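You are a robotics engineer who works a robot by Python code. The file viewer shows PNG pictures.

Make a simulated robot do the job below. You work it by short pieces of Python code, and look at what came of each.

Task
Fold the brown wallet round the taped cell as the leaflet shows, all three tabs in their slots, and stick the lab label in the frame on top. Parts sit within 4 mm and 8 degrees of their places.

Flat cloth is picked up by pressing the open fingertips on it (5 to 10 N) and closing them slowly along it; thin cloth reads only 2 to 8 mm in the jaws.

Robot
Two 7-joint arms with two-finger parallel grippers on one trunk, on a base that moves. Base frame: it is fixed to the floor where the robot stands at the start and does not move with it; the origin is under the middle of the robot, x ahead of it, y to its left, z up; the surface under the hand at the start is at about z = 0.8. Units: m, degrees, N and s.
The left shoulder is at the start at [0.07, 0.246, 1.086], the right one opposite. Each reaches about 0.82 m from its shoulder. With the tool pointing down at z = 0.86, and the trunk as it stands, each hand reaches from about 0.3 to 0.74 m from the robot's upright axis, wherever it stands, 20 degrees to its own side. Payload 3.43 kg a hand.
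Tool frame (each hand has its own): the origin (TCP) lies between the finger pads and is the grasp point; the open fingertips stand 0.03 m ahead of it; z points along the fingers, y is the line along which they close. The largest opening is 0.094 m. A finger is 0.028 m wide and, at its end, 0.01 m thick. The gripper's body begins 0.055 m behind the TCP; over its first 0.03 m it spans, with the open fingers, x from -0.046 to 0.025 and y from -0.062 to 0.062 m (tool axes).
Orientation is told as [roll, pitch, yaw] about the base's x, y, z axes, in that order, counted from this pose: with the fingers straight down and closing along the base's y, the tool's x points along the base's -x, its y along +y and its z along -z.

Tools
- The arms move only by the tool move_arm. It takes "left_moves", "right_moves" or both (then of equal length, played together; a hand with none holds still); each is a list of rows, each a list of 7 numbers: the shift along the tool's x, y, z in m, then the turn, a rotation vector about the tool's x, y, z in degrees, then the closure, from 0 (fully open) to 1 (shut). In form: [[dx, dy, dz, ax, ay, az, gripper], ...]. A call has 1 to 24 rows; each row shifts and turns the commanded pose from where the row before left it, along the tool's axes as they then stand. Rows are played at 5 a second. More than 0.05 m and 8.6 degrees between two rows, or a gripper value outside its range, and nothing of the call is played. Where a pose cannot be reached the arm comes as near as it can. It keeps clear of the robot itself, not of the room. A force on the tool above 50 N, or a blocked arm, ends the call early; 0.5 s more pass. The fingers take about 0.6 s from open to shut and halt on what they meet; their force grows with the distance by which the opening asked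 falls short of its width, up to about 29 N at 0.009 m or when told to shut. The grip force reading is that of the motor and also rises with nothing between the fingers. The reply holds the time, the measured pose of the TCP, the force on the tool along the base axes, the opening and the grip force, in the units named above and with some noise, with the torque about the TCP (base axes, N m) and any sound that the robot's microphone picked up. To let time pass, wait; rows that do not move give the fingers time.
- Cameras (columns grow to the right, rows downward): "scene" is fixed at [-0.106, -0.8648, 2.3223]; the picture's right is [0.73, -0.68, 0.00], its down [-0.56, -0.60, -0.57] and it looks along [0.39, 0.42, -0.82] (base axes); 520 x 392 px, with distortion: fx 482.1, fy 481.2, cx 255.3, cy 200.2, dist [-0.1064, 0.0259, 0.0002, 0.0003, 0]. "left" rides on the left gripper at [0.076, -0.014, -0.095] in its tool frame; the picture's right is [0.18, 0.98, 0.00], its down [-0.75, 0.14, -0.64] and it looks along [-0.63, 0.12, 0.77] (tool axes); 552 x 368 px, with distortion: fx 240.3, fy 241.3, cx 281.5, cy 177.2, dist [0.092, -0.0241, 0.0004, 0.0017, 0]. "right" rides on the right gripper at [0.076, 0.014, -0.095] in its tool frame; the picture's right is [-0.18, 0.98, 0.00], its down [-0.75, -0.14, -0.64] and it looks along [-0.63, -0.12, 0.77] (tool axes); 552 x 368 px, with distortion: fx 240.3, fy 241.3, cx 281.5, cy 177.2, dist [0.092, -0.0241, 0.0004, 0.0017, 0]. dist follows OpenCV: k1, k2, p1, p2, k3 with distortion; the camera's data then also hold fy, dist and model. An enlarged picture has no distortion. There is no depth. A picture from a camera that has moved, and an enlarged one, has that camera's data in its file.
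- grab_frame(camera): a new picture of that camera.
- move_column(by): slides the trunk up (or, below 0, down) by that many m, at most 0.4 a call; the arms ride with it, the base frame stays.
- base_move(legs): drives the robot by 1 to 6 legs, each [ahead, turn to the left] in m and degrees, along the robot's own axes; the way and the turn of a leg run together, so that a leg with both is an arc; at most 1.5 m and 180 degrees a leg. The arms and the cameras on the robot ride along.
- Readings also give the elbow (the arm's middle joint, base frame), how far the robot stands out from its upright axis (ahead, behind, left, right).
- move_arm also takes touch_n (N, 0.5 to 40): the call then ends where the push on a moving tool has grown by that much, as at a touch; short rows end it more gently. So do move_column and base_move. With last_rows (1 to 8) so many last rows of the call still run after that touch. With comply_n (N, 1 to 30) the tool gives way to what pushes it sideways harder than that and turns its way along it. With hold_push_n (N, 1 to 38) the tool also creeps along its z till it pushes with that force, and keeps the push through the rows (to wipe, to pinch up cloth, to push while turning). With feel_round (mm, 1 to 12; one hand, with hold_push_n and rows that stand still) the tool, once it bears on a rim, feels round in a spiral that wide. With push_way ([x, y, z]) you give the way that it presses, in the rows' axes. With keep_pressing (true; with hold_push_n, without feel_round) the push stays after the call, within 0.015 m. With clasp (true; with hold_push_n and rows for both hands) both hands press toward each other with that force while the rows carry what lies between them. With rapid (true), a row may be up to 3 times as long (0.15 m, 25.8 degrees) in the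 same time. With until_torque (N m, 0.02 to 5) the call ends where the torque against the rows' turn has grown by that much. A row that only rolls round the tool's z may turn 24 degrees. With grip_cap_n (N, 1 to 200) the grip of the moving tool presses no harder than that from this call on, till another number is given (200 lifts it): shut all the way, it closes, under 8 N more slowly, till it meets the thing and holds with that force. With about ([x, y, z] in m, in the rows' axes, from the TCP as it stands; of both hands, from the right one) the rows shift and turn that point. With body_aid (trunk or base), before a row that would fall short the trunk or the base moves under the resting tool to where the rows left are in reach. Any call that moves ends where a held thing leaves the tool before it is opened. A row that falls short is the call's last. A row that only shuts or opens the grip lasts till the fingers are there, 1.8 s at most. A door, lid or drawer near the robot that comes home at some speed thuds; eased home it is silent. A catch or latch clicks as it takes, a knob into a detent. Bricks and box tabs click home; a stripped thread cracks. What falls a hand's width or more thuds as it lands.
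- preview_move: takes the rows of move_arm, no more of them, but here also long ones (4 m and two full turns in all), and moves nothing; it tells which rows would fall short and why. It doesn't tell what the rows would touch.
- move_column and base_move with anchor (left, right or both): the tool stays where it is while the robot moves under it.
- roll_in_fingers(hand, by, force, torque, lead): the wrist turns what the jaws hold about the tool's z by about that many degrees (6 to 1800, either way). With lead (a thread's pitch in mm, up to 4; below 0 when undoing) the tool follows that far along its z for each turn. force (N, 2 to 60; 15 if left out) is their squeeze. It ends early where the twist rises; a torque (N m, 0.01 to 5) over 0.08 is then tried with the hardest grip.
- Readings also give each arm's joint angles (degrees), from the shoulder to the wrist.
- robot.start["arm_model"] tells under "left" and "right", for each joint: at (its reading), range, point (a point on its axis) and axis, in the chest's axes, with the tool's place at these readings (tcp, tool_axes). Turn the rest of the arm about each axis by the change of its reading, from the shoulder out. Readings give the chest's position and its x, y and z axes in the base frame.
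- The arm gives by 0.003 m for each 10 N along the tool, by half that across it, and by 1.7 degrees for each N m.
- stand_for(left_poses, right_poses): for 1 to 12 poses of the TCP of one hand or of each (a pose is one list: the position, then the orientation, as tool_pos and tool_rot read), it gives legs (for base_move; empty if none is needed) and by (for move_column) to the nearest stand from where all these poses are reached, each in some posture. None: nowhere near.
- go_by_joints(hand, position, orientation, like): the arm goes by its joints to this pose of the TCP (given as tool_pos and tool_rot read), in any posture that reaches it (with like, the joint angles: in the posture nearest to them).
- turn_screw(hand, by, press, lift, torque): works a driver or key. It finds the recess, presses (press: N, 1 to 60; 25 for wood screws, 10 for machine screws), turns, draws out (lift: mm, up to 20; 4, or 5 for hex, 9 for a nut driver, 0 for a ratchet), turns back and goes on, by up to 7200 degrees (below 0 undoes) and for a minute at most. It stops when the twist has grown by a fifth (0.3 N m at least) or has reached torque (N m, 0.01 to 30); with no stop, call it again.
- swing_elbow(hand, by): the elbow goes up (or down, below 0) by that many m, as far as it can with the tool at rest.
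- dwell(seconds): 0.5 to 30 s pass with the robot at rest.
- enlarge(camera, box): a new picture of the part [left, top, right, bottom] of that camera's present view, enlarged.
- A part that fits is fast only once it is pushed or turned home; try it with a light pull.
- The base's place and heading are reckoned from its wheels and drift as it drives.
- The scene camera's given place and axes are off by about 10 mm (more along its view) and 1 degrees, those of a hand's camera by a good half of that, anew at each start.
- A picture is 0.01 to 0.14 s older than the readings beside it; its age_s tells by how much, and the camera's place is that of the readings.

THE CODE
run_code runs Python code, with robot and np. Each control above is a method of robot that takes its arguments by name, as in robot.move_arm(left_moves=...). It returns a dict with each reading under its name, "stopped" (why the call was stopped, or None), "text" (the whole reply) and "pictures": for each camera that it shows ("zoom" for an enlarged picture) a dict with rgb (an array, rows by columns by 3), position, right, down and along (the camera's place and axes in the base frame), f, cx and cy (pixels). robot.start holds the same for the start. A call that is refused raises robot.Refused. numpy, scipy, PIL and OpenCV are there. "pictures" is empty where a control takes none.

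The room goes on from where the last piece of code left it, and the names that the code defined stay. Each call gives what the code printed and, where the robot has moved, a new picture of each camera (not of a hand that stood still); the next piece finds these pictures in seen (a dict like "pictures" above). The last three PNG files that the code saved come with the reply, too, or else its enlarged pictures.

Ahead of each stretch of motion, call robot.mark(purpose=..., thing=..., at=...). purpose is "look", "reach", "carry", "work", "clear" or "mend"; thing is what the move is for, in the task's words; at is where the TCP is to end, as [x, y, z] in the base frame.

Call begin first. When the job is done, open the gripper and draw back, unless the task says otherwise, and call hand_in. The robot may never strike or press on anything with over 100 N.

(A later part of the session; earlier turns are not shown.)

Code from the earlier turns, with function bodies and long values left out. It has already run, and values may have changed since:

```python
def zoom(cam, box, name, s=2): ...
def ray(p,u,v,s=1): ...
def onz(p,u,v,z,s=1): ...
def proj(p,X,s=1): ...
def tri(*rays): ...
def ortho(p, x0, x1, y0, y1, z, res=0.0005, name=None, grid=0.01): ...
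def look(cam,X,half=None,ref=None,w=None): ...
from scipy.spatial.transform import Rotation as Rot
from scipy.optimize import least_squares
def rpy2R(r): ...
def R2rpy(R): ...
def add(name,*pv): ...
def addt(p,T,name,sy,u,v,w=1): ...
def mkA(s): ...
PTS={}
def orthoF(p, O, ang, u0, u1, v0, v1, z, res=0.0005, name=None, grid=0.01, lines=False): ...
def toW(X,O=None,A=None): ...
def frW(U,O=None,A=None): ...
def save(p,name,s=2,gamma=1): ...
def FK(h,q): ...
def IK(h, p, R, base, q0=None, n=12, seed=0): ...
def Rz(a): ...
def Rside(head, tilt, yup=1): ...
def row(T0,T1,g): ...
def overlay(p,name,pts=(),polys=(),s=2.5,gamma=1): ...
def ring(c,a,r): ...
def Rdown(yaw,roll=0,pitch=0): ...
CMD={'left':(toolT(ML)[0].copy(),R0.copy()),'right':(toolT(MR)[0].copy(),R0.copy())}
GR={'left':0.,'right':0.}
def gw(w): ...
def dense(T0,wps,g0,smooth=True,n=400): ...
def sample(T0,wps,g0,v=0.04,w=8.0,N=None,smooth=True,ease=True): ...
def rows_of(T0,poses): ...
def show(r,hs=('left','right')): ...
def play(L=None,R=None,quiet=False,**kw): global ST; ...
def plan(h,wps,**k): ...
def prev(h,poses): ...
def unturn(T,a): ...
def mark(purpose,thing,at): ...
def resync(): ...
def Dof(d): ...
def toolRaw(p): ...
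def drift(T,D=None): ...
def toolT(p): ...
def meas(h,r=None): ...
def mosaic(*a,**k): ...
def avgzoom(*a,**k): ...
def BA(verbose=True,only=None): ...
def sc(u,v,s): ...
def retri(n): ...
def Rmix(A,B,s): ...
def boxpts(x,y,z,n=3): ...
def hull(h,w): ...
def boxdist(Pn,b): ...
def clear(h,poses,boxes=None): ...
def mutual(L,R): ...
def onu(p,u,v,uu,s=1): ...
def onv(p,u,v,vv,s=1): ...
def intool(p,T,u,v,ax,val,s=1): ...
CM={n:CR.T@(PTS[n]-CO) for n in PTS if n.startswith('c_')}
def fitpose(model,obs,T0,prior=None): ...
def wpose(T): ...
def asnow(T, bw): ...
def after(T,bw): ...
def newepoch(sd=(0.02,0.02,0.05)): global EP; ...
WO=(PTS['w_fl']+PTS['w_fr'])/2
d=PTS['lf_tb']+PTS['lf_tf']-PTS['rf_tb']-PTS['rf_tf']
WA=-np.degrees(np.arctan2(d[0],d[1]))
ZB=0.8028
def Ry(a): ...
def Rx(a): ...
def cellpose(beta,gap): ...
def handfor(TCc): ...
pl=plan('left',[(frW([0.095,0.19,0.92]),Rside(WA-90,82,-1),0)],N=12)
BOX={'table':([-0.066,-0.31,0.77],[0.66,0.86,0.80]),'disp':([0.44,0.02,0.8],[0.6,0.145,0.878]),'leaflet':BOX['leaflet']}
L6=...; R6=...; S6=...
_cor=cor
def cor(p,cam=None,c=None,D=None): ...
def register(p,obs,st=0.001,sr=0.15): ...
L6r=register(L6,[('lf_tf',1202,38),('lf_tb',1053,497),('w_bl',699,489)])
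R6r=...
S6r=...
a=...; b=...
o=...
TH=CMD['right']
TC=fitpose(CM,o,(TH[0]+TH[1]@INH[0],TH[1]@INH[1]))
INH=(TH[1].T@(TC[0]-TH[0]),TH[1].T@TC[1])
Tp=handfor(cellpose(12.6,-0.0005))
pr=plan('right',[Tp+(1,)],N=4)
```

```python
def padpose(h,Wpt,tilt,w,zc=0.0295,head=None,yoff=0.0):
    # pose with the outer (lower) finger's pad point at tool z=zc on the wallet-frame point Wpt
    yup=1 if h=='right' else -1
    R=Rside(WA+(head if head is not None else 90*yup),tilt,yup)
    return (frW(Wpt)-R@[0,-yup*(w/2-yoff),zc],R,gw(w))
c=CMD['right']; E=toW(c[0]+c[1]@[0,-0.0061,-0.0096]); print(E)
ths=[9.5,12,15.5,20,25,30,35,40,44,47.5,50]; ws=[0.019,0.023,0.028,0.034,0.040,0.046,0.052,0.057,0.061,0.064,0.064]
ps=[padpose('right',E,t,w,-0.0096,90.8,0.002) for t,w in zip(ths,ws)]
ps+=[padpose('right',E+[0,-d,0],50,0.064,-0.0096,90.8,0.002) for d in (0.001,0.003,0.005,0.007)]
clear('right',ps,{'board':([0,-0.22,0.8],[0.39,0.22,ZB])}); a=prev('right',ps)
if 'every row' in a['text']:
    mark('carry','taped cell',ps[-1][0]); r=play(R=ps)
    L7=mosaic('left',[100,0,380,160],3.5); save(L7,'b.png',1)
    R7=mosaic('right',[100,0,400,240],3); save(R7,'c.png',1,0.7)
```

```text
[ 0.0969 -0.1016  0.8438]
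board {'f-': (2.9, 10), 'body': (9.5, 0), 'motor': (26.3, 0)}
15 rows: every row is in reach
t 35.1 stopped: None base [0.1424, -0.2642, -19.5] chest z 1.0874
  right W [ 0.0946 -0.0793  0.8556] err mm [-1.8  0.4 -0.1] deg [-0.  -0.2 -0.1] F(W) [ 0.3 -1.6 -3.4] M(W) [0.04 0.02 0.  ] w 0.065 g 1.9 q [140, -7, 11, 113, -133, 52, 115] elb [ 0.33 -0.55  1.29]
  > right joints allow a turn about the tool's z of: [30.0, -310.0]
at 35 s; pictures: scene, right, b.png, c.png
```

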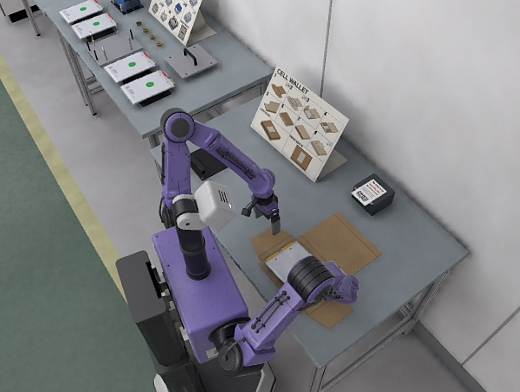

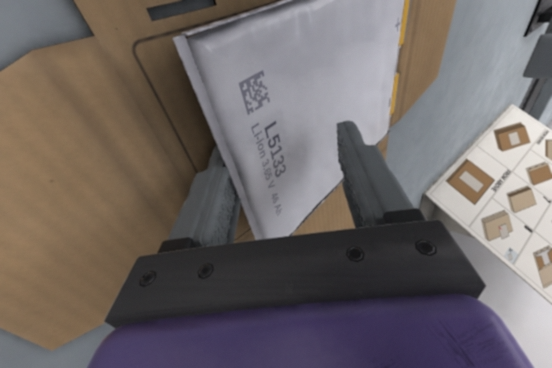

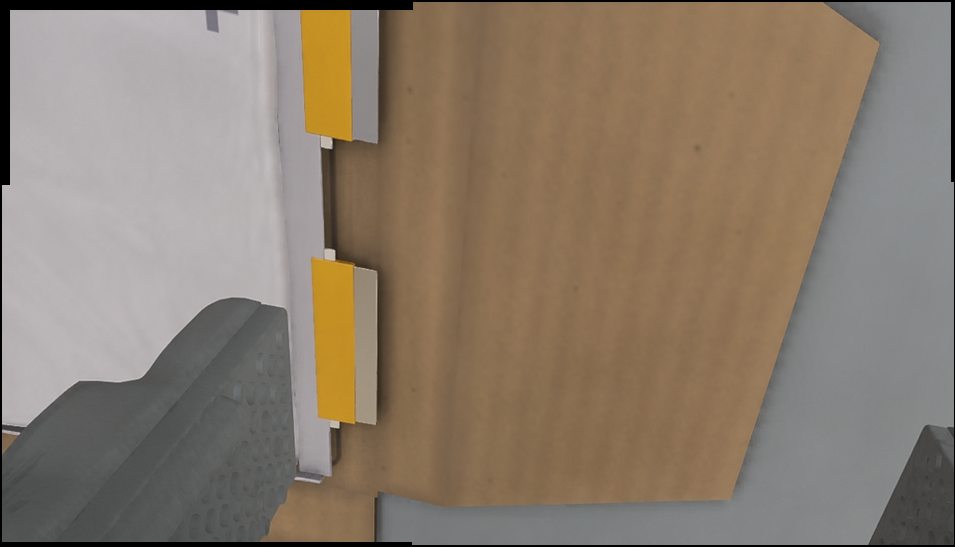

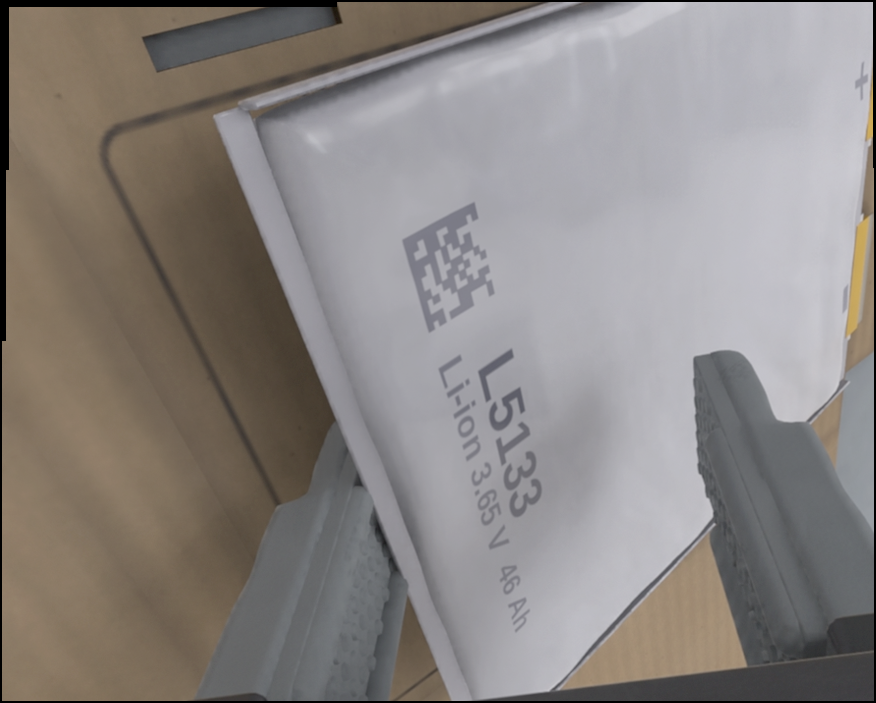

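```python
R7['w']=0.6;L7['w']=0.8
L7r=register(L7,[('lf_tf',880,42),('lf_tb',731,500),('w_bl',377,492)])
R7r=register(R7,[(frW([0.0158,-0.0634,ZB]),343,23),(frW([0.0112,-0.0966,ZB]),142,37),(frW([0.0158,-0.0966,ZB]),157,72)])
o=[(R7r,'c_nl',214,116),(R7r,'c_qr',402,239),(R7r,'c_plus',862,80),(R7r,'c_minus',846,297),(L7r,'c_yLi',305,132)]
CM['t1']=np.array([0.1198,0.0138,0]);CM['t2']=np.array([0.1198,-0.0138,0]);CM['t3']=np.array([0.1198,-0.0563,0])
o+=[(L7r,'t1',378,143),(L7r,'t2',377,270),(L7r,'t3',376.5,424)]
TC=fitpose(CM,o,TC); print(wpose(TC),'far edge',toW(TC[0]+TC[1]@[0.098,0,-0.0055]),'tab tip',toW(TC[0]+TC[1]@[0.1198,0,0]))
TH=CMD['right']
for nm,x in (('body edge',[-0.098,0,-0.0055]),('flange',[-0.1037,0,0]),('box corner',[-0.1037,0,-0.0055])): print(nm,TH[1].T@(TC[0]+TC[1]@x-TH[0]),toW(TC[0]+TC[1]@x))
```

```text
reg [ 0.8  0.4 -0.4] [ 0.04 -0.03  0.07] [-0.2 -0.  -0.   0.1  0.6  0. ]
reg [-1.   0.9 -0.4] [0.02 0.04 0.  ] [-1.   0.4  0.3 -0.3  0.3 -0.4]
res [ 0.5 -0.6 -1.   2.8  0.7  2.9  0.5  4.6  3.9 -2.7  0.2  0.4 -0.1 -1.2
 -1.1  0. ]
(array([0.0951, 0.0028, 0.8201]), array([ 0.06,  7.02, 90.09])) far edge [0.0949 0.0994 0.8026] tab tip [0.0949 0.1217 0.8054]
body edge [ 0.0015 -0.0308  0.0122] [ 0.0952 -0.0952  0.8266]
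flange [ 0.0015 -0.0306  0.0043] [ 0.0953 -0.1002  0.8327]
box corner [ 0.0015 -0.0347  0.0081] [ 0.0952 -0.1008  0.8273]
at 35 s; pictures: none, as the robot has not moved
```

```python
g=robot.grab_frame(camera='right'); print(g.keys(),g['text'])
ST=robot.dwell(seconds=1.0); show(ST)
```

```text
dict_keys(['stopped', 'text', 'taken', 'pictures']) taken
t 36.1 stopped: None base [0.1424, -0.2642, -19.5] chest z 1.0874
  left W [0.0947 0.193  0.9185] err mm [ 0.1  3.1 -1.5] deg [-0.2  0.  -0.1] F(W) [0.4 0.9 1.2] M(W) [ 0.   -0.01  0.01] w 0.0937 g 0.1 q [170, 29, 6, 137, -26, -45, 54] elb [0.41 0.05 1.33]
  right W [ 0.0947 -0.0793  0.8557] err mm [-1.7  0.4 -0. ] deg [-0.1 -0.2  0. ] F(W) [ 0.5 -1.8 -2.8] M(W) [0.03 0.05 0.01] w 0.065 g 1.8 q [140, -7, 11, 113, -133, 52, 115] elb [ 0.33 -0.55  1.29]
at 36 s; pictures: scene
```

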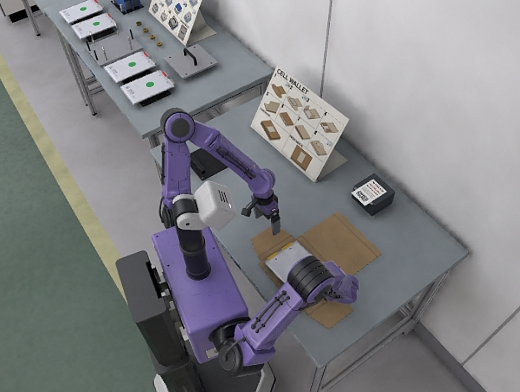

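```python
c=CMD['right']; E=toW(c[0]+c[1]@[0,-0.032,0.008]); print(E)
ths=[48,44,39,34,29,25,23,22,22]; ws=[0.060,0.053,0.045,0.037,0.030,0.024,0.020,0.017,0.016]
ps=[padpose('right',E,t,w,0.008,90.8) for t,w in zip(ths,ws)]
last=ps[-1]
ps+=[(last[0],last[1],gw(0.012))]*2
ps+=[(last[0]+Rz(WA)@[0,-d,0],last[1],gw(0.012)) for d in (0.001,0.003,0.006,0.0085,0.0097)]
clear('right',ps,{'board':([0,-0.22,0.8],[0.39,0.22,ZB])}); a=prev('right',ps)
def cellcheck():
    global L7,R7
    L7=mosaic('left',[100,0,380,160],3.5); save(L7,'b.png',1)
    R7=mosaic('right',[100,0,400,240],3); save(R7,'c.png',1,0.7)
if 'every row' in a['text']:
    mark('mend','taped cell',ps[-1][0]); r=play(R=ps,grip_cap_n=10); cellcheck()
```

```text
[ 0.0968 -0.0988  0.829 ]
board {'f+': (31.0, 9), 'f-': (3.2, 0), 'body': (13.7, 8), 'motor': (29.4, 8)}
16 rows: every row is in reach
t 41.6 stopped: None base [0.1424, -0.2642, -19.5] chest z 1.0882
  right W [ 0.0962 -0.1119  0.8392] err mm [-0.5  1.  -0.2] deg [-0.2 -0.1  0.2] F(W) [-0.7  2.7 -0.4] M(W) [-0.04  0.07  0.06] w 0.013 g 3.5 q [121, 14, 10, 104, -144, 72, 96] elb [ 0.35 -0.67  1.21]
  > right joints allow a turn about the tool's z of: [100.0, -280.0]
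at 42 s; pictures: scene, right, b.png, c.png
```

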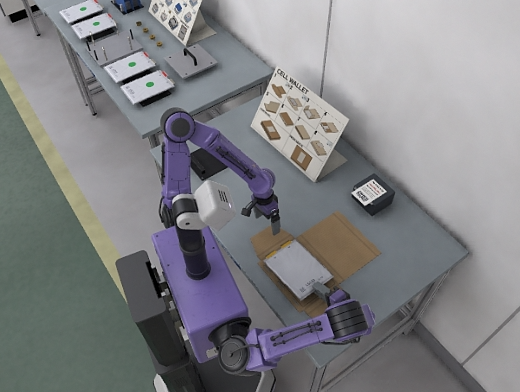

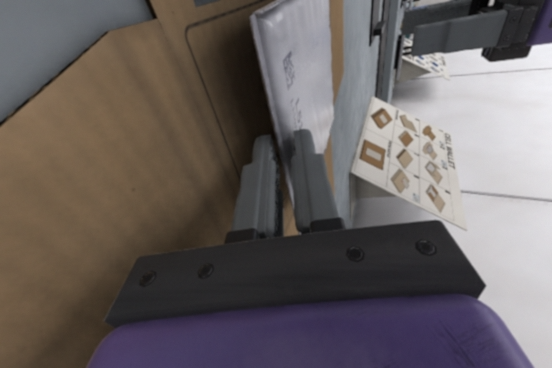

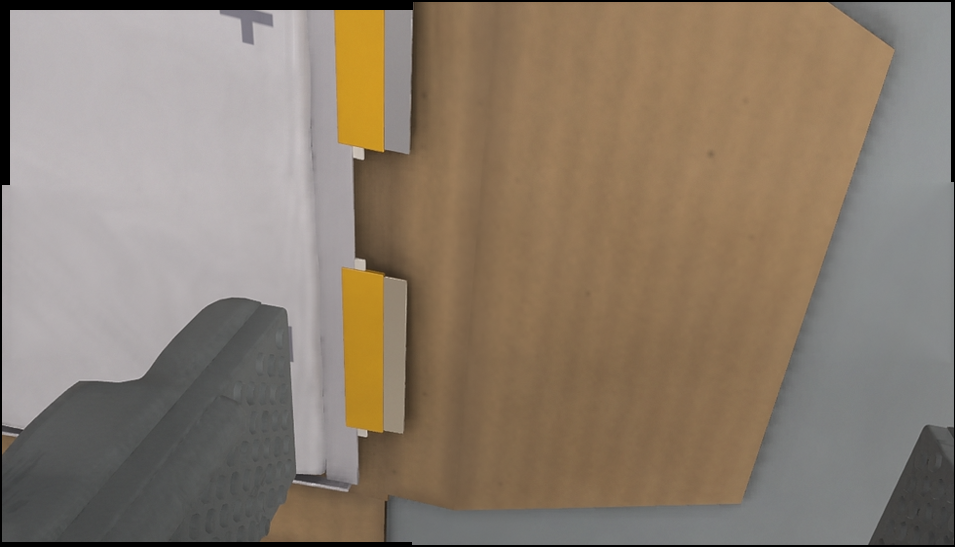

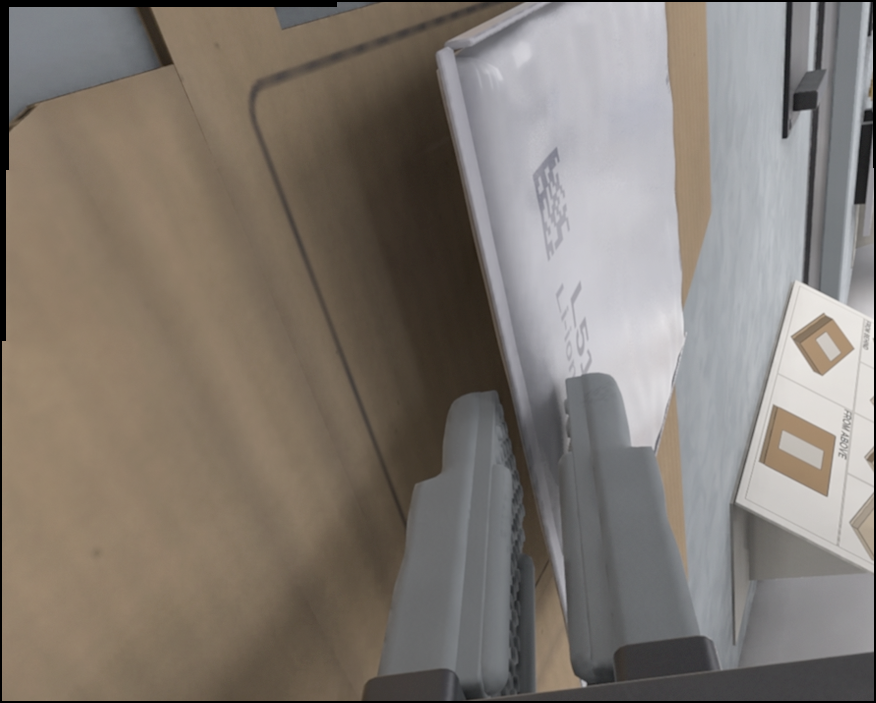

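```python
R7['w']=0.6;L7['w']=0.8
def like(p,pr):
    q=dict(p); q.update({k:pr[k] for k in ('position','right','down','along')}); q['fixed']=True; return q
L8=like(L7,L7r)
for n,uv in (('lf_tf',(895,48)),('lf_tb',(742,503)),('w_bl',(387,495))): print(n,toW(onz(L8,*uv,PTS[n][2]))-toW(PTS[n]))
sh=np.array([0.001,0.0025,0])
R8=register(R7,[(frW(sh+[0.0162,-0.1203,ZB]),174,64),(frW(sh+[0.0158,-0.0966,ZB]),281,29),(PTS['lf_tb']+Rz(WA)@sh,712,212),('leaf_r',737,503)])
o=[(R8,'c_nl',440,52),(R8,'c_qr',533,175),(L8,'c_yLi',338,143),(L8,'c_plus',245,17),(L8,'t1',410,154),(L8,'t2',407,280),(L8,'t3',404,433)]
TC=fitpose(CM,o,TC); print(wpose(TC),'far edge',toW(TC[0]+TC[1]@[0.098,0,-0.0055]),'tab tip',toW(TC[0]+TC[1]@[0.1198,0,0]))
TH=CMD['right']
for nm,x in (('body edge',[-0.098,0,-0.0055]),('body top edge',[-0.098,0,0.0055]),('flange',[-0.1037,0,0]),('box corner',[-0.1037,0,-0.0055])): print(nm,TH[1].T@(TC[0]+TC[1]@x-TH[0]),toW(TC[0]+TC[1]@x))
print(ST['text'])
S7=avgzoom('scene',[290,265,350,310],3); save(S7,'a.png',2.3)
```

```text
lf_tf [0.0003 0.0032 0.    ]
lf_tb [0.     0.0032 0.    ]
w_bl [0.0002 0.0028 0.    ]
reg [ 0.9 -0.   0.2] [ 0.03 -0.03 -0.13] [-0.2 -0.3  0.2  0.4  0.3  0.9 -0.1 -0.4]
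res [ 0.6 -0.5 -0.7  1.8  1.8 -0.6  0.4 -1.8 -1.4  2.2 -0.5  0.4  0.1  0.1]
(array([0.0968, 0.0101, 0.8179]), array([ 2.  ,  4.87, 90.7 ])) far edge [0.0954 0.1073 0.8041] tab tip [0.0953 0.1295 0.8077]
body edge [-0.0013 -0.008   0.0301] [ 0.0978 -0.088   0.8207]
body top edge [-0.0017  0.0025  0.0269] [ 0.0982 -0.087   0.8317]
flange [-0.0015 -0.0045  0.0231] [ 0.0981 -0.0932  0.8267]
box corner [-0.0013 -0.0097  0.0247] [ 0.0979 -0.0936  0.8212]
clock: 41.6
left_tool_pos: [0.5583, -0.1705, 0.9185]
left_tool_rot: [-8.3, 0.0, -7.4]
left_contact_force: [0.0, -1.0, 0.5]
left_torque: [0.01, -0.02, 0.0]
left_gripper_width: 0.0937
left_grasp_force: 0.0
left_joint angles: [169.5, 29.4, 6.1, 137.2, -25.7, -44.4, 54.5]
left_elbow: [0.4092, 0.0519, 1.3325]
right_tool_pos: [0.5208, -0.4735, 0.8392]
right_tool_rot: [67.8, -0.1, -6.3]
right_contact_force: [-0.4, 2.8, -0.4]
right_torque: [-0.03, 0.07, 0.06]
right_gripper_width: 0.013
right_grasp_force: 3.5
right_joint angles: [121.0, 14.2, 10.3, 103.5, -143.6, 72.1, 95.5]
right_elbow: [0.3474, -0.668, 1.2055]
right joints allow a turn about the tool's z of: [100.0, -280.0]
trunk travel left (down, up): [-0.667, 0.173]
robot x, y, heading: [0.1424, -0.2642, -19.5]
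stands out: [0.523, 0.272, 0.457, 0.374]
chest position: [0.1427, -0.2637, 1.0882]
chest axes: [[0.9432, -0.3322, -0.0004], [0.3322, 0.9432, -0.0002], [0.0004, 0.0, 1.0]]
at 42 s; pictures: a.png
```

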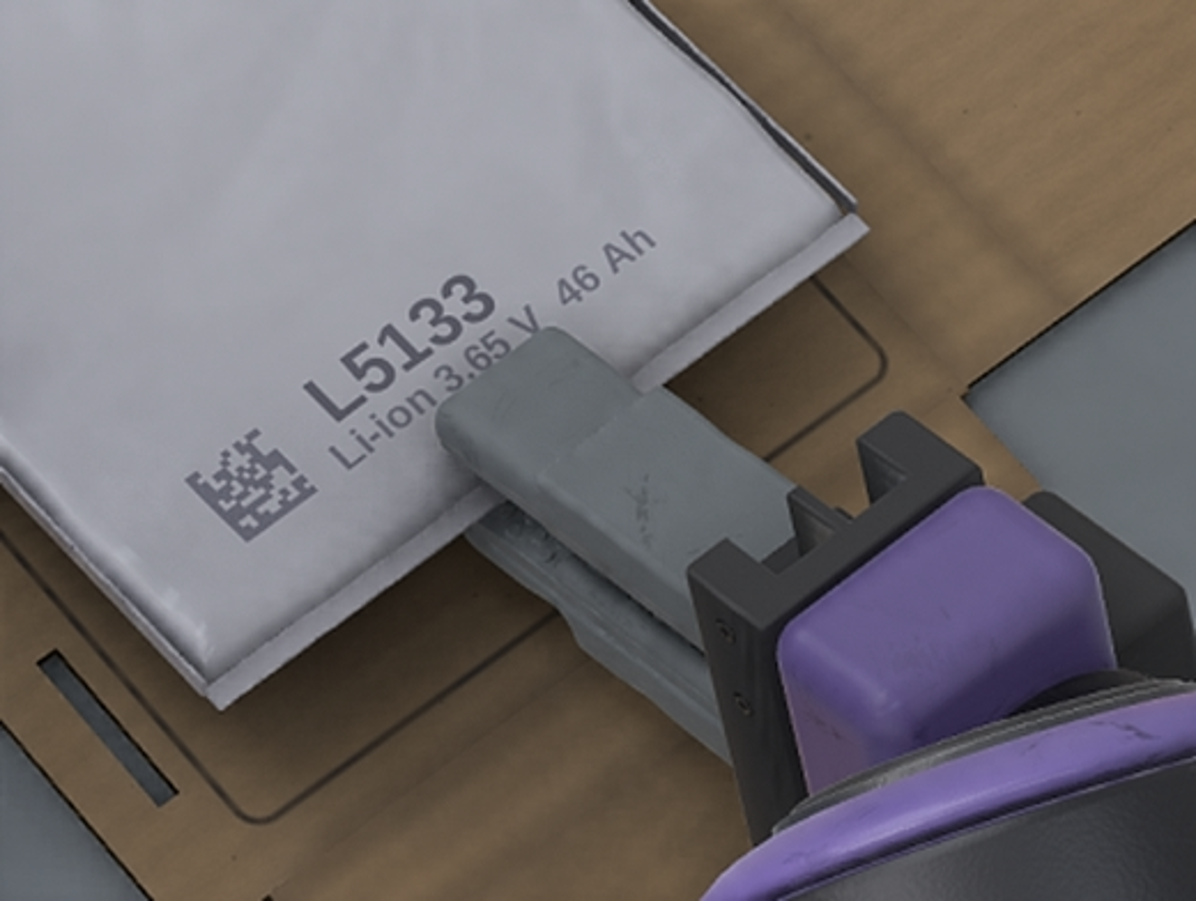

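```python
WO=WO+Rz(WA)@[0.0002,0.003,0]
pl=plan('left',[padpose('left',[0.095,0.203,ZB+0.008],85,0.05)],v=0.025); a=prev('left',pl)
mark('mend','brown wallet',pl[-1][0])
r=play(L=pl)
pl=plan('left',[padpose('left',[0.095,0.203,ZB-0.003],85,0.05)],N=11,ease=False)
r=play(L=pl,touch_n=2.5)
def tipW(h,T=None,w=None):
    T=T or meas(h); w=ST[h+'_gripper_width'] if w is None else w; s=-1 if h=='right' else 1
    return toW(T[0]+T[1]@[0,s*w/2,0.0295])
print(tipW('left'))
```

```text
5 rows: every row is in reach
t 43.0 stopped: None base [0.1424, -0.2642, -19.5] chest z 1.0874
  left W [0.0938 0.1819 0.841 ] err mm [-1.   1.4 -1.4] deg [-0.3  0.  -0.1] F(W) [0.1 0.2 0.4] M(W) [ 0.02  0.02 -0.03] w 0.05 g 0.0 q [153, 20, 8, 136, -36, -27, 57] elb [ 0.46 -0.02  1.32]
  > left joints allow a turn about the tool's z of: [270.0, -190.0]
t 45.0 stopped: stopped in row 7 (left hand): the force on the tool changed by as much as was asked; the commanded pose now lies on the row's line, as far along as the tool got base [0.1424, -0.2642, -19.5] chest z 1.0874
  left W [0.0937 0.181  0.8362] err mm [0. 0. 0.] deg [0. 0. 0.] F(W) [-0.4 -0.8  0.8] M(W) [ 0.03  0.03 -0.01] w 0.05 g 0.2 q [152, 19, 8, 135, -37, -26, 57] elb [ 0.47 -0.02  1.31]
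  > left joints allow a turn about the tool's z of: [270.0, -190.0]
  > stopped in row 7 (left hand): the force on the tool changed by as much as was asked; the commanded pose now lies on the row's line, as far along as the tool got
[0.0937 0.2032 0.8046]
at 45 s; pictures: scene, left
```

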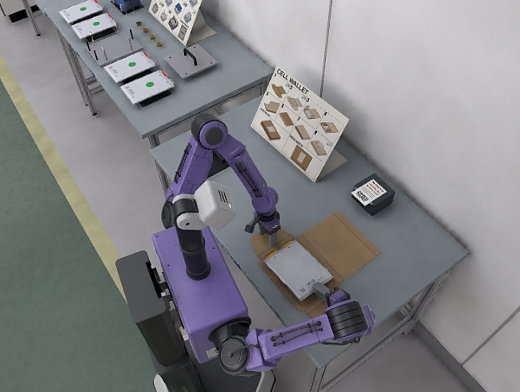

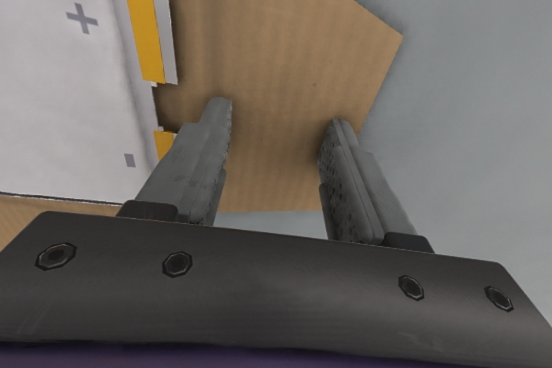

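```python
def shift(T,d,g): return (T[0]+Rz(WA)@np.array(d,float),T[1],g)
cl=CMD['left'];c=CMD['right']
dz=[0,0.001,0.0025,0.004,0.0055,0.0068,0.0075,0.008,0.008,0.008,0.008]; dv=[0,0,0.0005,0.002,0.004,0.0065,0.009,0.0115,0.0135,0.0145,0.0145]
pr=[shift(c,[0,-b,-a],GR['right']) for a,b in zip(dz,dv)]
pl=[shift(cl,[0,0,-min(0.0018,0.001*(i+1))],GR['left']) for i in range(len(pr))]
mark('mend','taped cell',pr[-1][0]); r=play(L=pl,R=pr)
L7=mosaic('left',[0,0,420,230],2.5); save(L7,'b.png',1)
R7=mosaic('right',[100,0,400,240],3); save(R7,'c.png',1,0.7)
S7=mosaic('scene',[245,225,355,330],6); save(S7,'a.png',1.5)
```

```text
t 47.4 stopped: None base [0.1424, -0.2642, -19.5] chest z 1.0874
  left W [0.0937 0.1809 0.8357] err mm [ 0.  -0.1  1.3] deg [ 0.3 -0.1  0.3] F(W) [-1.2  0.3  2.9] M(W) [0.08 0.07 0.06] w 0.0496 g 0.0 q [152, 18, 8, 135, -37, -26, 58] elb [ 0.47 -0.02  1.32]
  right W [ 0.0971 -0.1282  0.8321] err mm [0.8 2.1 0.7] deg [-0.4  0.   0.1] F(W) [ 0.5  1.  -0.1] M(W) [-0.04  0.07 -0.04] w 0.0131 g 3.5 q [120, 15, 9, 102, -145, 74, 95] elb [ 0.35 -0.67  1.2 ]
  > left joints allow a turn about the tool's z of: [270.0, -190.0]
  > right joints allow a turn about the tool's z of: [100.0, -280.0]
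at 47 s; pictures: scene, right, b.png, c.png, a.png
```

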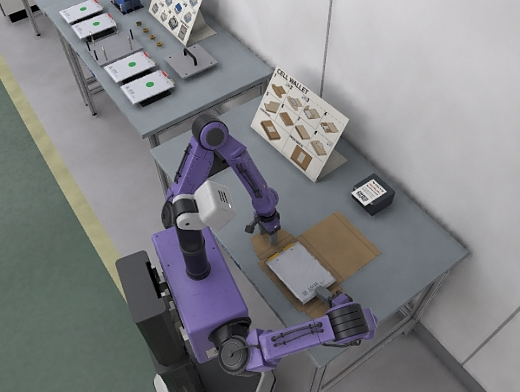

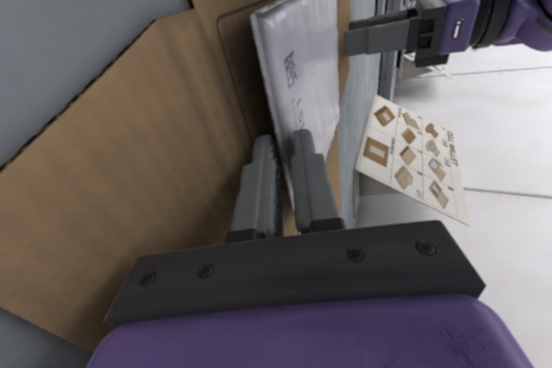

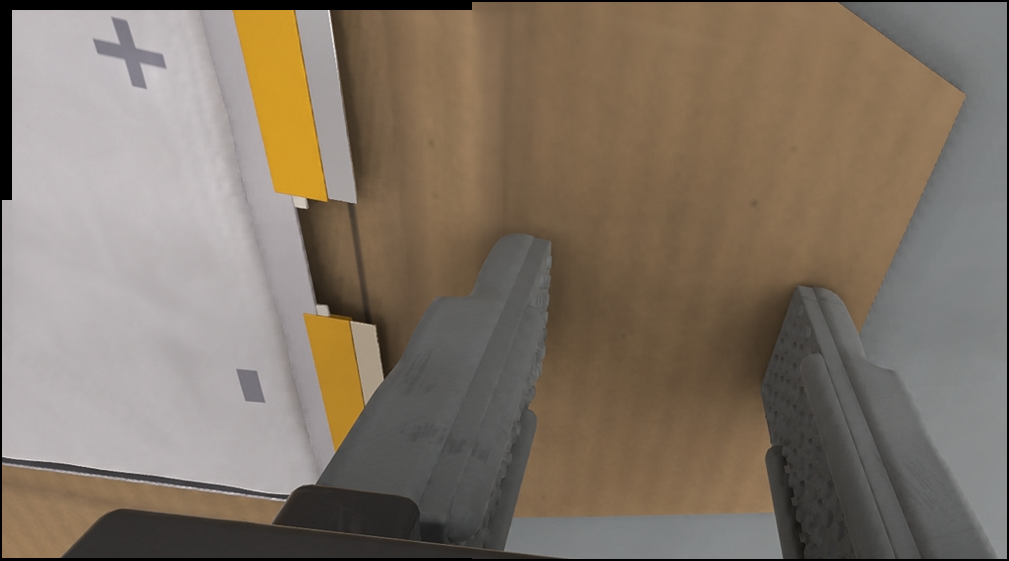

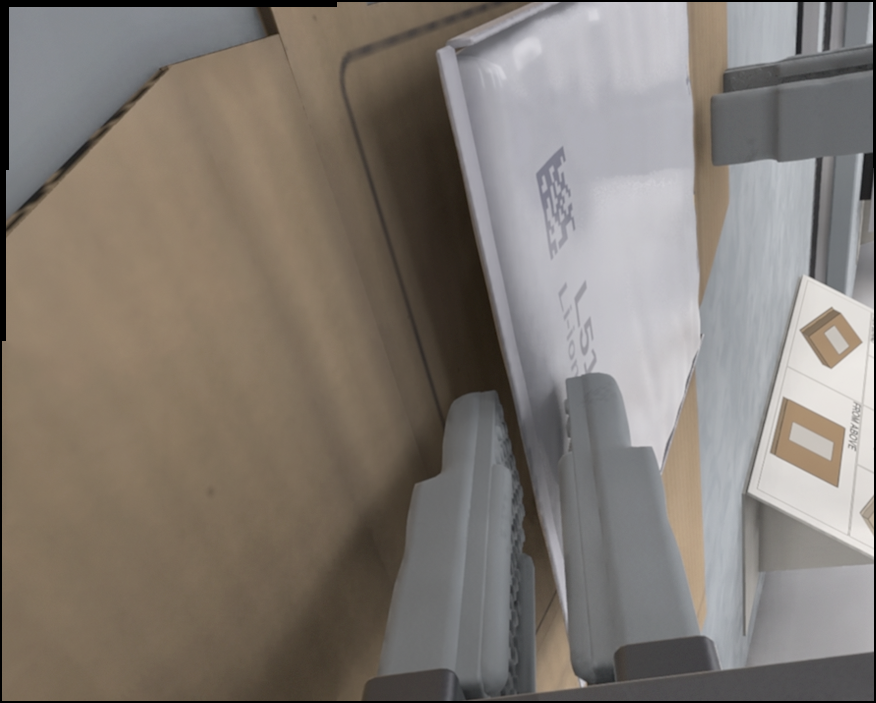

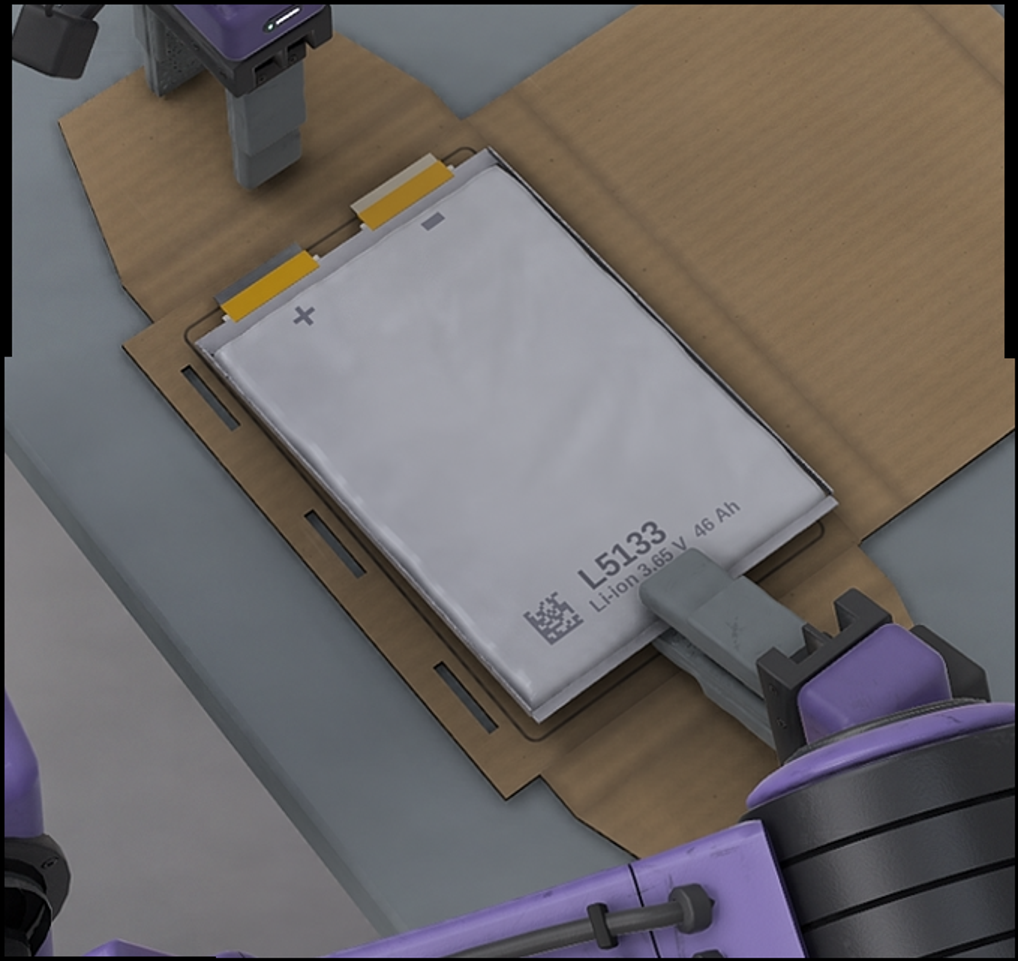

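```python
WM={'fl':[0,0.1202],'fr':[0,-0.1202],'ln':[0.0163,0.1205],'rn':[0.0163,-0.1205],'bl':[0.1747,0.121],'br':[0.1747,-0.121],'ltf':[0.0414,0.2212],'ltb':[0.1492,0.2212],'rtf':[0.0414,-0.2212],'rtb':[0.1492,-0.2212],'lwf':[0.0163,0.1415],'rwf':[0.0163,-0.1415],'lidl':[0.3873,0.1205],'lidr':[0.3873,-0.1205],
 's1o':[0.0158,0.0966],'s1i':[0.0158,0.0634],'s3i':[0.0158,-0.0634],'s3o':[0.0158,-0.0966],'s2l':[0.0158,0.0166],'s2r':[0.0158,-0.0166]}
def wm(n): return frW(WM[n]+[ZB+0.0002])
def fitW(obs,apply=True):
    global WO,WA
    def f(x): return np.concatenate([(proj(cor(p),frW(WM[n]+[ZB+0.0004],WO+[x[0],x[1],0],WA+x[2]))[0]-[u,v]) for p,n,u,v in obs])
    s=least_squares(f,np.zeros(3),x_scale=[0.01,0.01,1],loss='soft_l1'); print('wallet moved',(Rz(-WA)@[s.x[0],s.x[1],0]*1000).round(1),round(s.x[2],2),'res',s.fun.round(1))
    if apply: WO=WO+[s.x[0],s.x[1],0]; WA=WA+s.x[2]
fitW([(S7,n,*sc(u,v,1.5)) for n,u,v in (('fl',122,345),('fr',506,797),('ltf',58,120),('br',861,542),('bl',462,119),('rn',540,776))])
L7['w']=0.6;R7['w']=0.6
L8=register(L7,[(wm('ltf'),966,94)]); R8=register(R7,[(wm('rn'),279,34),(wm('rwf'),168,69),(wm('ltb'),729,207)])
o=[(S7,n,*sc(u,v,1.5)) for n,u,v in (('c_nl',539,723),('c_nr',839,502),('c_plus',304,315.5),('c_minus',433,221),('c_yLi',319,266),('c_yLo',233,322),('c_qr',546,646))]
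o+=[(R8,'c_nl',441,51),(R8,'c_qr',536,175),(L8,'c_yLi',274,191),(L8,'c_plus',129.5,53.5),(L8,'c_minus',251,385.5),(L8,'t1',357,204),(L8,'t2',376,326)]
TC=fitpose(CM,o,TC); print(wpose(TC),'far edge',toW(TC[0]+TC[1]@[0.098,0,-0.0055]),'tab tip',toW(TC[0]+TC[1]@[0.1198,0,0]))
for nm,a,b in (('tab+ inner',(357,204),(298,244)),('tab- inner',(376,326),(350,206)),('yLi',(274,191),(319,266)),('plus',(129.5,53.5),(304,315.5))):
    X,e=tri(ray(L8,*a),ray(cor(S7),*b,1.5)); print(nm,toW(X),e)
TH=CMD['right']
for nm,x in (('body edge',[-0.098,0,-0.0055]),('flange',[-0.1037,0,0])): print(nm,TH[1].T@(TC[0]+TC[1]@x-TH[0]),toW(TC[0]+TC[1]@x))
print(tipW('right'))
```

```text
wallet moved [-0.  1.  0.] -0.04 res [ 0.5 -0.6  0.4  0.4  0.1  0.1 -2.2  1.2 -0.6  0.3  0.6 -1.6]
reg [-0.7  0.9  0.2] [0.04 0.02 0.01] [ 0.2 -0.1]
reg [-1.1  0.3 -0.8] [-0.04  0.03  0.06] [-1.8  1.6  0.8 -1.5 -0.1 -0.4]
res [-0.7 -0.9 -0.9  1.3  0.2 -0.6  1.3 -0.7  0.1 -0.6  1.8 -1.5  4.5 -1.1
 -0.4 -0.4  0.4  1.9  1.7 -1.4  0.8 -1.4 -0.7  1.3 -0.4 -0.3 -1.3 -1.4]
(array([ 0.0969, -0.0061,  0.8156]), array([ 0.31,  3.54, 90.13])) far edge [0.0966 0.0914 0.804 ] tab tip [0.0966 0.1135 0.8082]
tab+ inner [0.0831 0.1129 0.807 ] [0.0003, 0.0003]
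tab- inner [0.1106 0.1139 0.808 ] [0.0003, 0.0003]
yLi [0.0826 0.0984 0.81  ] [0.0004, 0.0004]
plus [0.0622 0.0821 0.8144] [0.0004, 0.0004]
body edge [-0.0008 -0.0041  0.0308] [ 0.0971 -0.1043  0.8161]
flange [-0.0007 -0.0007  0.0237] [ 0.0971 -0.1096  0.822 ]
[ 0.0968 -0.1043  0.8148]
at 47 s; pictures: none, as the robot has not moved
```

```python
c=CMD['right']
pr=[shift(c,[-0.0007,-0.0012,0.0007],GR['right']),shift(c,[-0.0014,-0.0024,0.0015],GR['right']),shift(c,[-0.0014,-0.0024,0.0015],gw(0.021))]
E=tipW('right',pr[-1],0.021); print(E)
for t,dv,dz in ((25,0,0),(30,0.0003,0.0003),(36,0.001,0.0007),(41,0.0025,0.0012),(44,0.005,0.0015),(46,0.008,0.0015),(48,0.012,0.001),(50,0.016,-0.001)):
    pr.append(padpose('right',E+[0,-dv,-dz],t,0.021,head=90.8))
clear('right',pr,{'board':([0,-0.22,0.8],[0.39,0.22,ZB])})
mark('clear','taped cell',pr[-1][0]); r=play(R=pr,grip_cap_n=200)
L7=mosaic('left',[0,0,420,230],2.5); save(L7,'b.png',1)
R7=mosaic('right',[100,0,400,240],3); save(R7,'c.png',1,0.7)
S7=mosaic('scene',[245,225,355,330],6); save(S7,'a.png',1.5)
```

```text
[ 0.095  -0.1103  0.8122]
board {'f+': (22.0, 9), 'f-': (-0.1, 2), 'body': (6.4, 0), 'motor': (22.1, 0)}
t 50.9 stopped: None base [0.1424, -0.2642, -19.5] chest z 1.0869
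  right W [ 0.0956 -0.1352  0.8425] err mm [ 0.7  2.  -0. ] deg [-0.2 -0.1  0.2] F(W) [ 0.5 -0.2 -1. ] M(W) [ 0.02 -0.01  0.01] w 0.0209 g 0.0 q [137, -4, 4, 112, -138, 57, 109] elb [ 0.34 -0.57  1.28]
  > right joints allow a turn about the tool's z of: [60.0, -300.0]
at 51 s; pictures: scene, right, b.png, c.png, a.png
```

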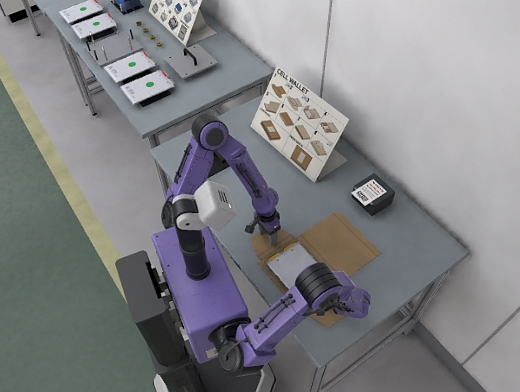

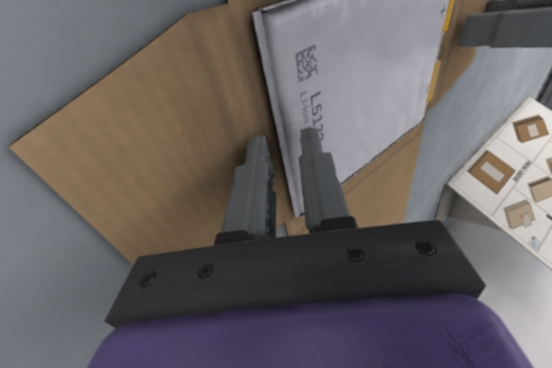

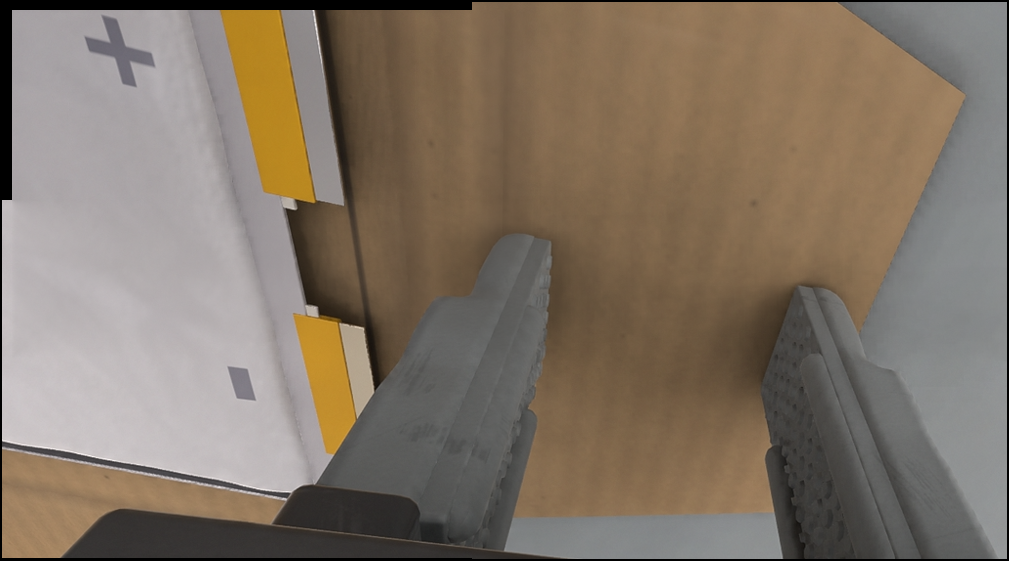

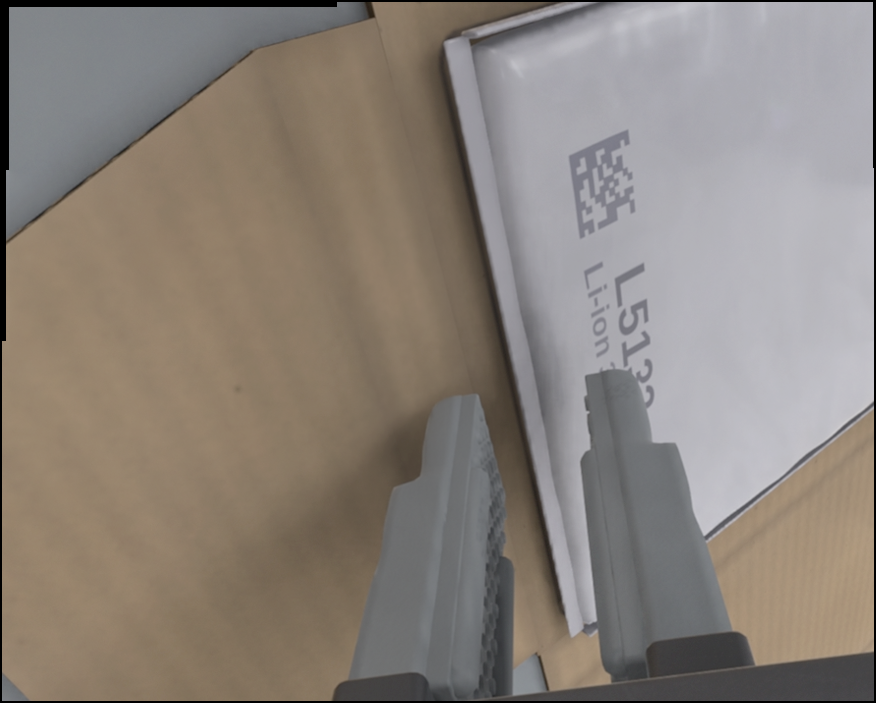

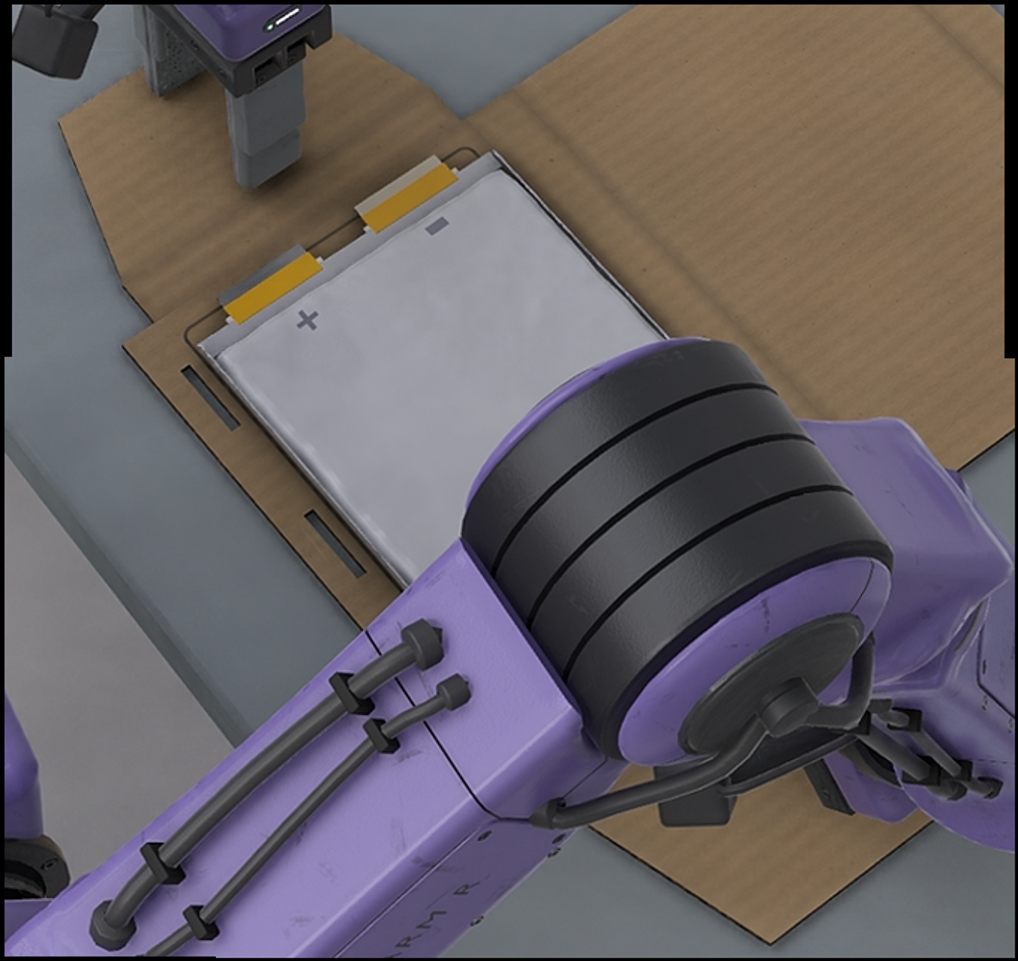

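```python
L7['w']=0.6;R7['w']=0.6
L8=register(L7,[(wm('ltf'),966,94)]); R8=register(R7,[(wm('rn'),376,17),(wm('rwf'),256,50),(wm('br'),538,653)])
o=[(S7,n,*sc(u,v,1.5)) for n,u,v in (('c_plus',307.5,320),('c_minus',437,226),('c_yLi',323,267.5),('c_yLo',237,324))]
o+=[(R8,'c_nl',444,40),(R8,'c_nr',571,637),(R8,'c_qr',569,155),(L8,'c_yLi',263,192),(L8,'c_plus',120,51.5),(L8,'c_minus',241.5,383.5),(L8,'t1',345,205),(L8,'t2',364,327)]
TC=fitpose(CM,o,TC); print(wpose(TC),'tab tip',toW(TC[0]+TC[1]@[0.1198,0,0]),'flange',toW(TC[0]+TC[1]@[-0.1037,0,0]))
for nm,a,b in (('tab+ inner',(345,205),(302,244)),('plus',(120,51.5),(307.5,320))):
    X,e=tri(ray(L8,*a),ray(cor(S7),*b,1.5)); print(nm,toW(X),e)
print(toW(onz(cor(S7),770,943,ZB,1.5)))
```

```text
reg [-0.7  0.9  0.2] [0.04 0.02 0.01] [ 0.2 -0.1]
reg [-0.4  1.8 -0. ] [ 0.04  0.02 -0.03] [-0.5  0.6  1.  -0.8 -0.2  0.1]
res [ 0.  -0.6  1.2 -0.9 -0.5  0.2  1.  -1.1  1.1 -0.4 -0.5 -0.  -0.5  1.5
  1.8 -2.1  0.9 -1.6 -0.5  1.1 -0.7  0.2 -1.  -0.5]
(array([ 0.0964, -0.0082,  0.8091]), array([ 0.15, -0.2 , 89.83])) tab tip [0.0968 0.1116 0.8095] flange [ 0.0961 -0.1119  0.8087]
tab+ inner [0.0835 0.1112 0.8084] [0.0001, 0.0001]
plus [0.0623 0.08   0.8136] [0.0004, 0.0004]
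[ 0.041  -0.221   0.8028]
at 51 s; pictures: none, as the robot has not moved
```

```python
CELL=TC
pr=plan('right',[padpose('right',[0.095,-0.17,0.822],68,0.04),padpose('right',[0.095,-0.227,0.807],85,0.055)],v=0.02,w=6)
clear('right',pr,{'board':([0,-0.222,0.8],[0.39,0.22,ZB])}); a=prev('right',pr)
mark('reach','right side flap of the wallet',pr[-1][0]); r=play(R=pr)
pr=plan('right',[padpose('right',[0.095,-0.227,0.798],85,0.055)],N=9,ease=False)
r=play(R=pr,touch_n=2.5); print(tipW('right'))
R7=avgzoom('right',[150,90,330,210],2); save(R7,'c.png',2,0.8)
```

```text
board {'f+': (8.5, 7), 'f-': (6.0, 0)}
8 rows: every row is in reach
t 53.6 stopped: None base [0.1424, -0.2642, -19.5] chest z 1.0872
  right W [ 0.0955 -0.201   0.8368] err mm [ 0.7  1.1 -2. ] deg [-0.3  0.1  0.3] F(W) [-0.  -0.6 -0.8] M(W) [-0.    0.02  0.02] w 0.0558 g 0.0 q [145, -16, 5, 114, -161, 38, 146] elb [ 0.32 -0.51  1.3 ]
  > right joints allow a turn about the tool's z of: [0.0, -320.0]
t 55.5 stopped: stopped in row 7 (right hand): the force on the tool changed by as much as was asked; the commanded pose now lies on the row's line, as far along as the tool got base [0.1424, -0.2642, -19.5] chest z 1.0872
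  right W [ 0.0962 -0.2011  0.8336] err mm [0. 0. 0.] deg [0. 0. 0.] F(W) [0.5 0.1 0.4] M(W) [-0.05 -0.02  0.  ] w 0.0558 g 0.1 q [145, -16, 5, 114, -160, 37, 146] elb [ 0.33 -0.5   1.3 ]
  > right joints allow a turn about the tool's z of: [0.0, -320.0]
  > stopped in row 7 (right hand): the force on the tool changed by as much as was asked; the commanded pose now lies on the row's line, as far along as the tool got
[ 0.0962 -0.2265  0.8019]
at 56 s; pictures: scene, right, c.png
```

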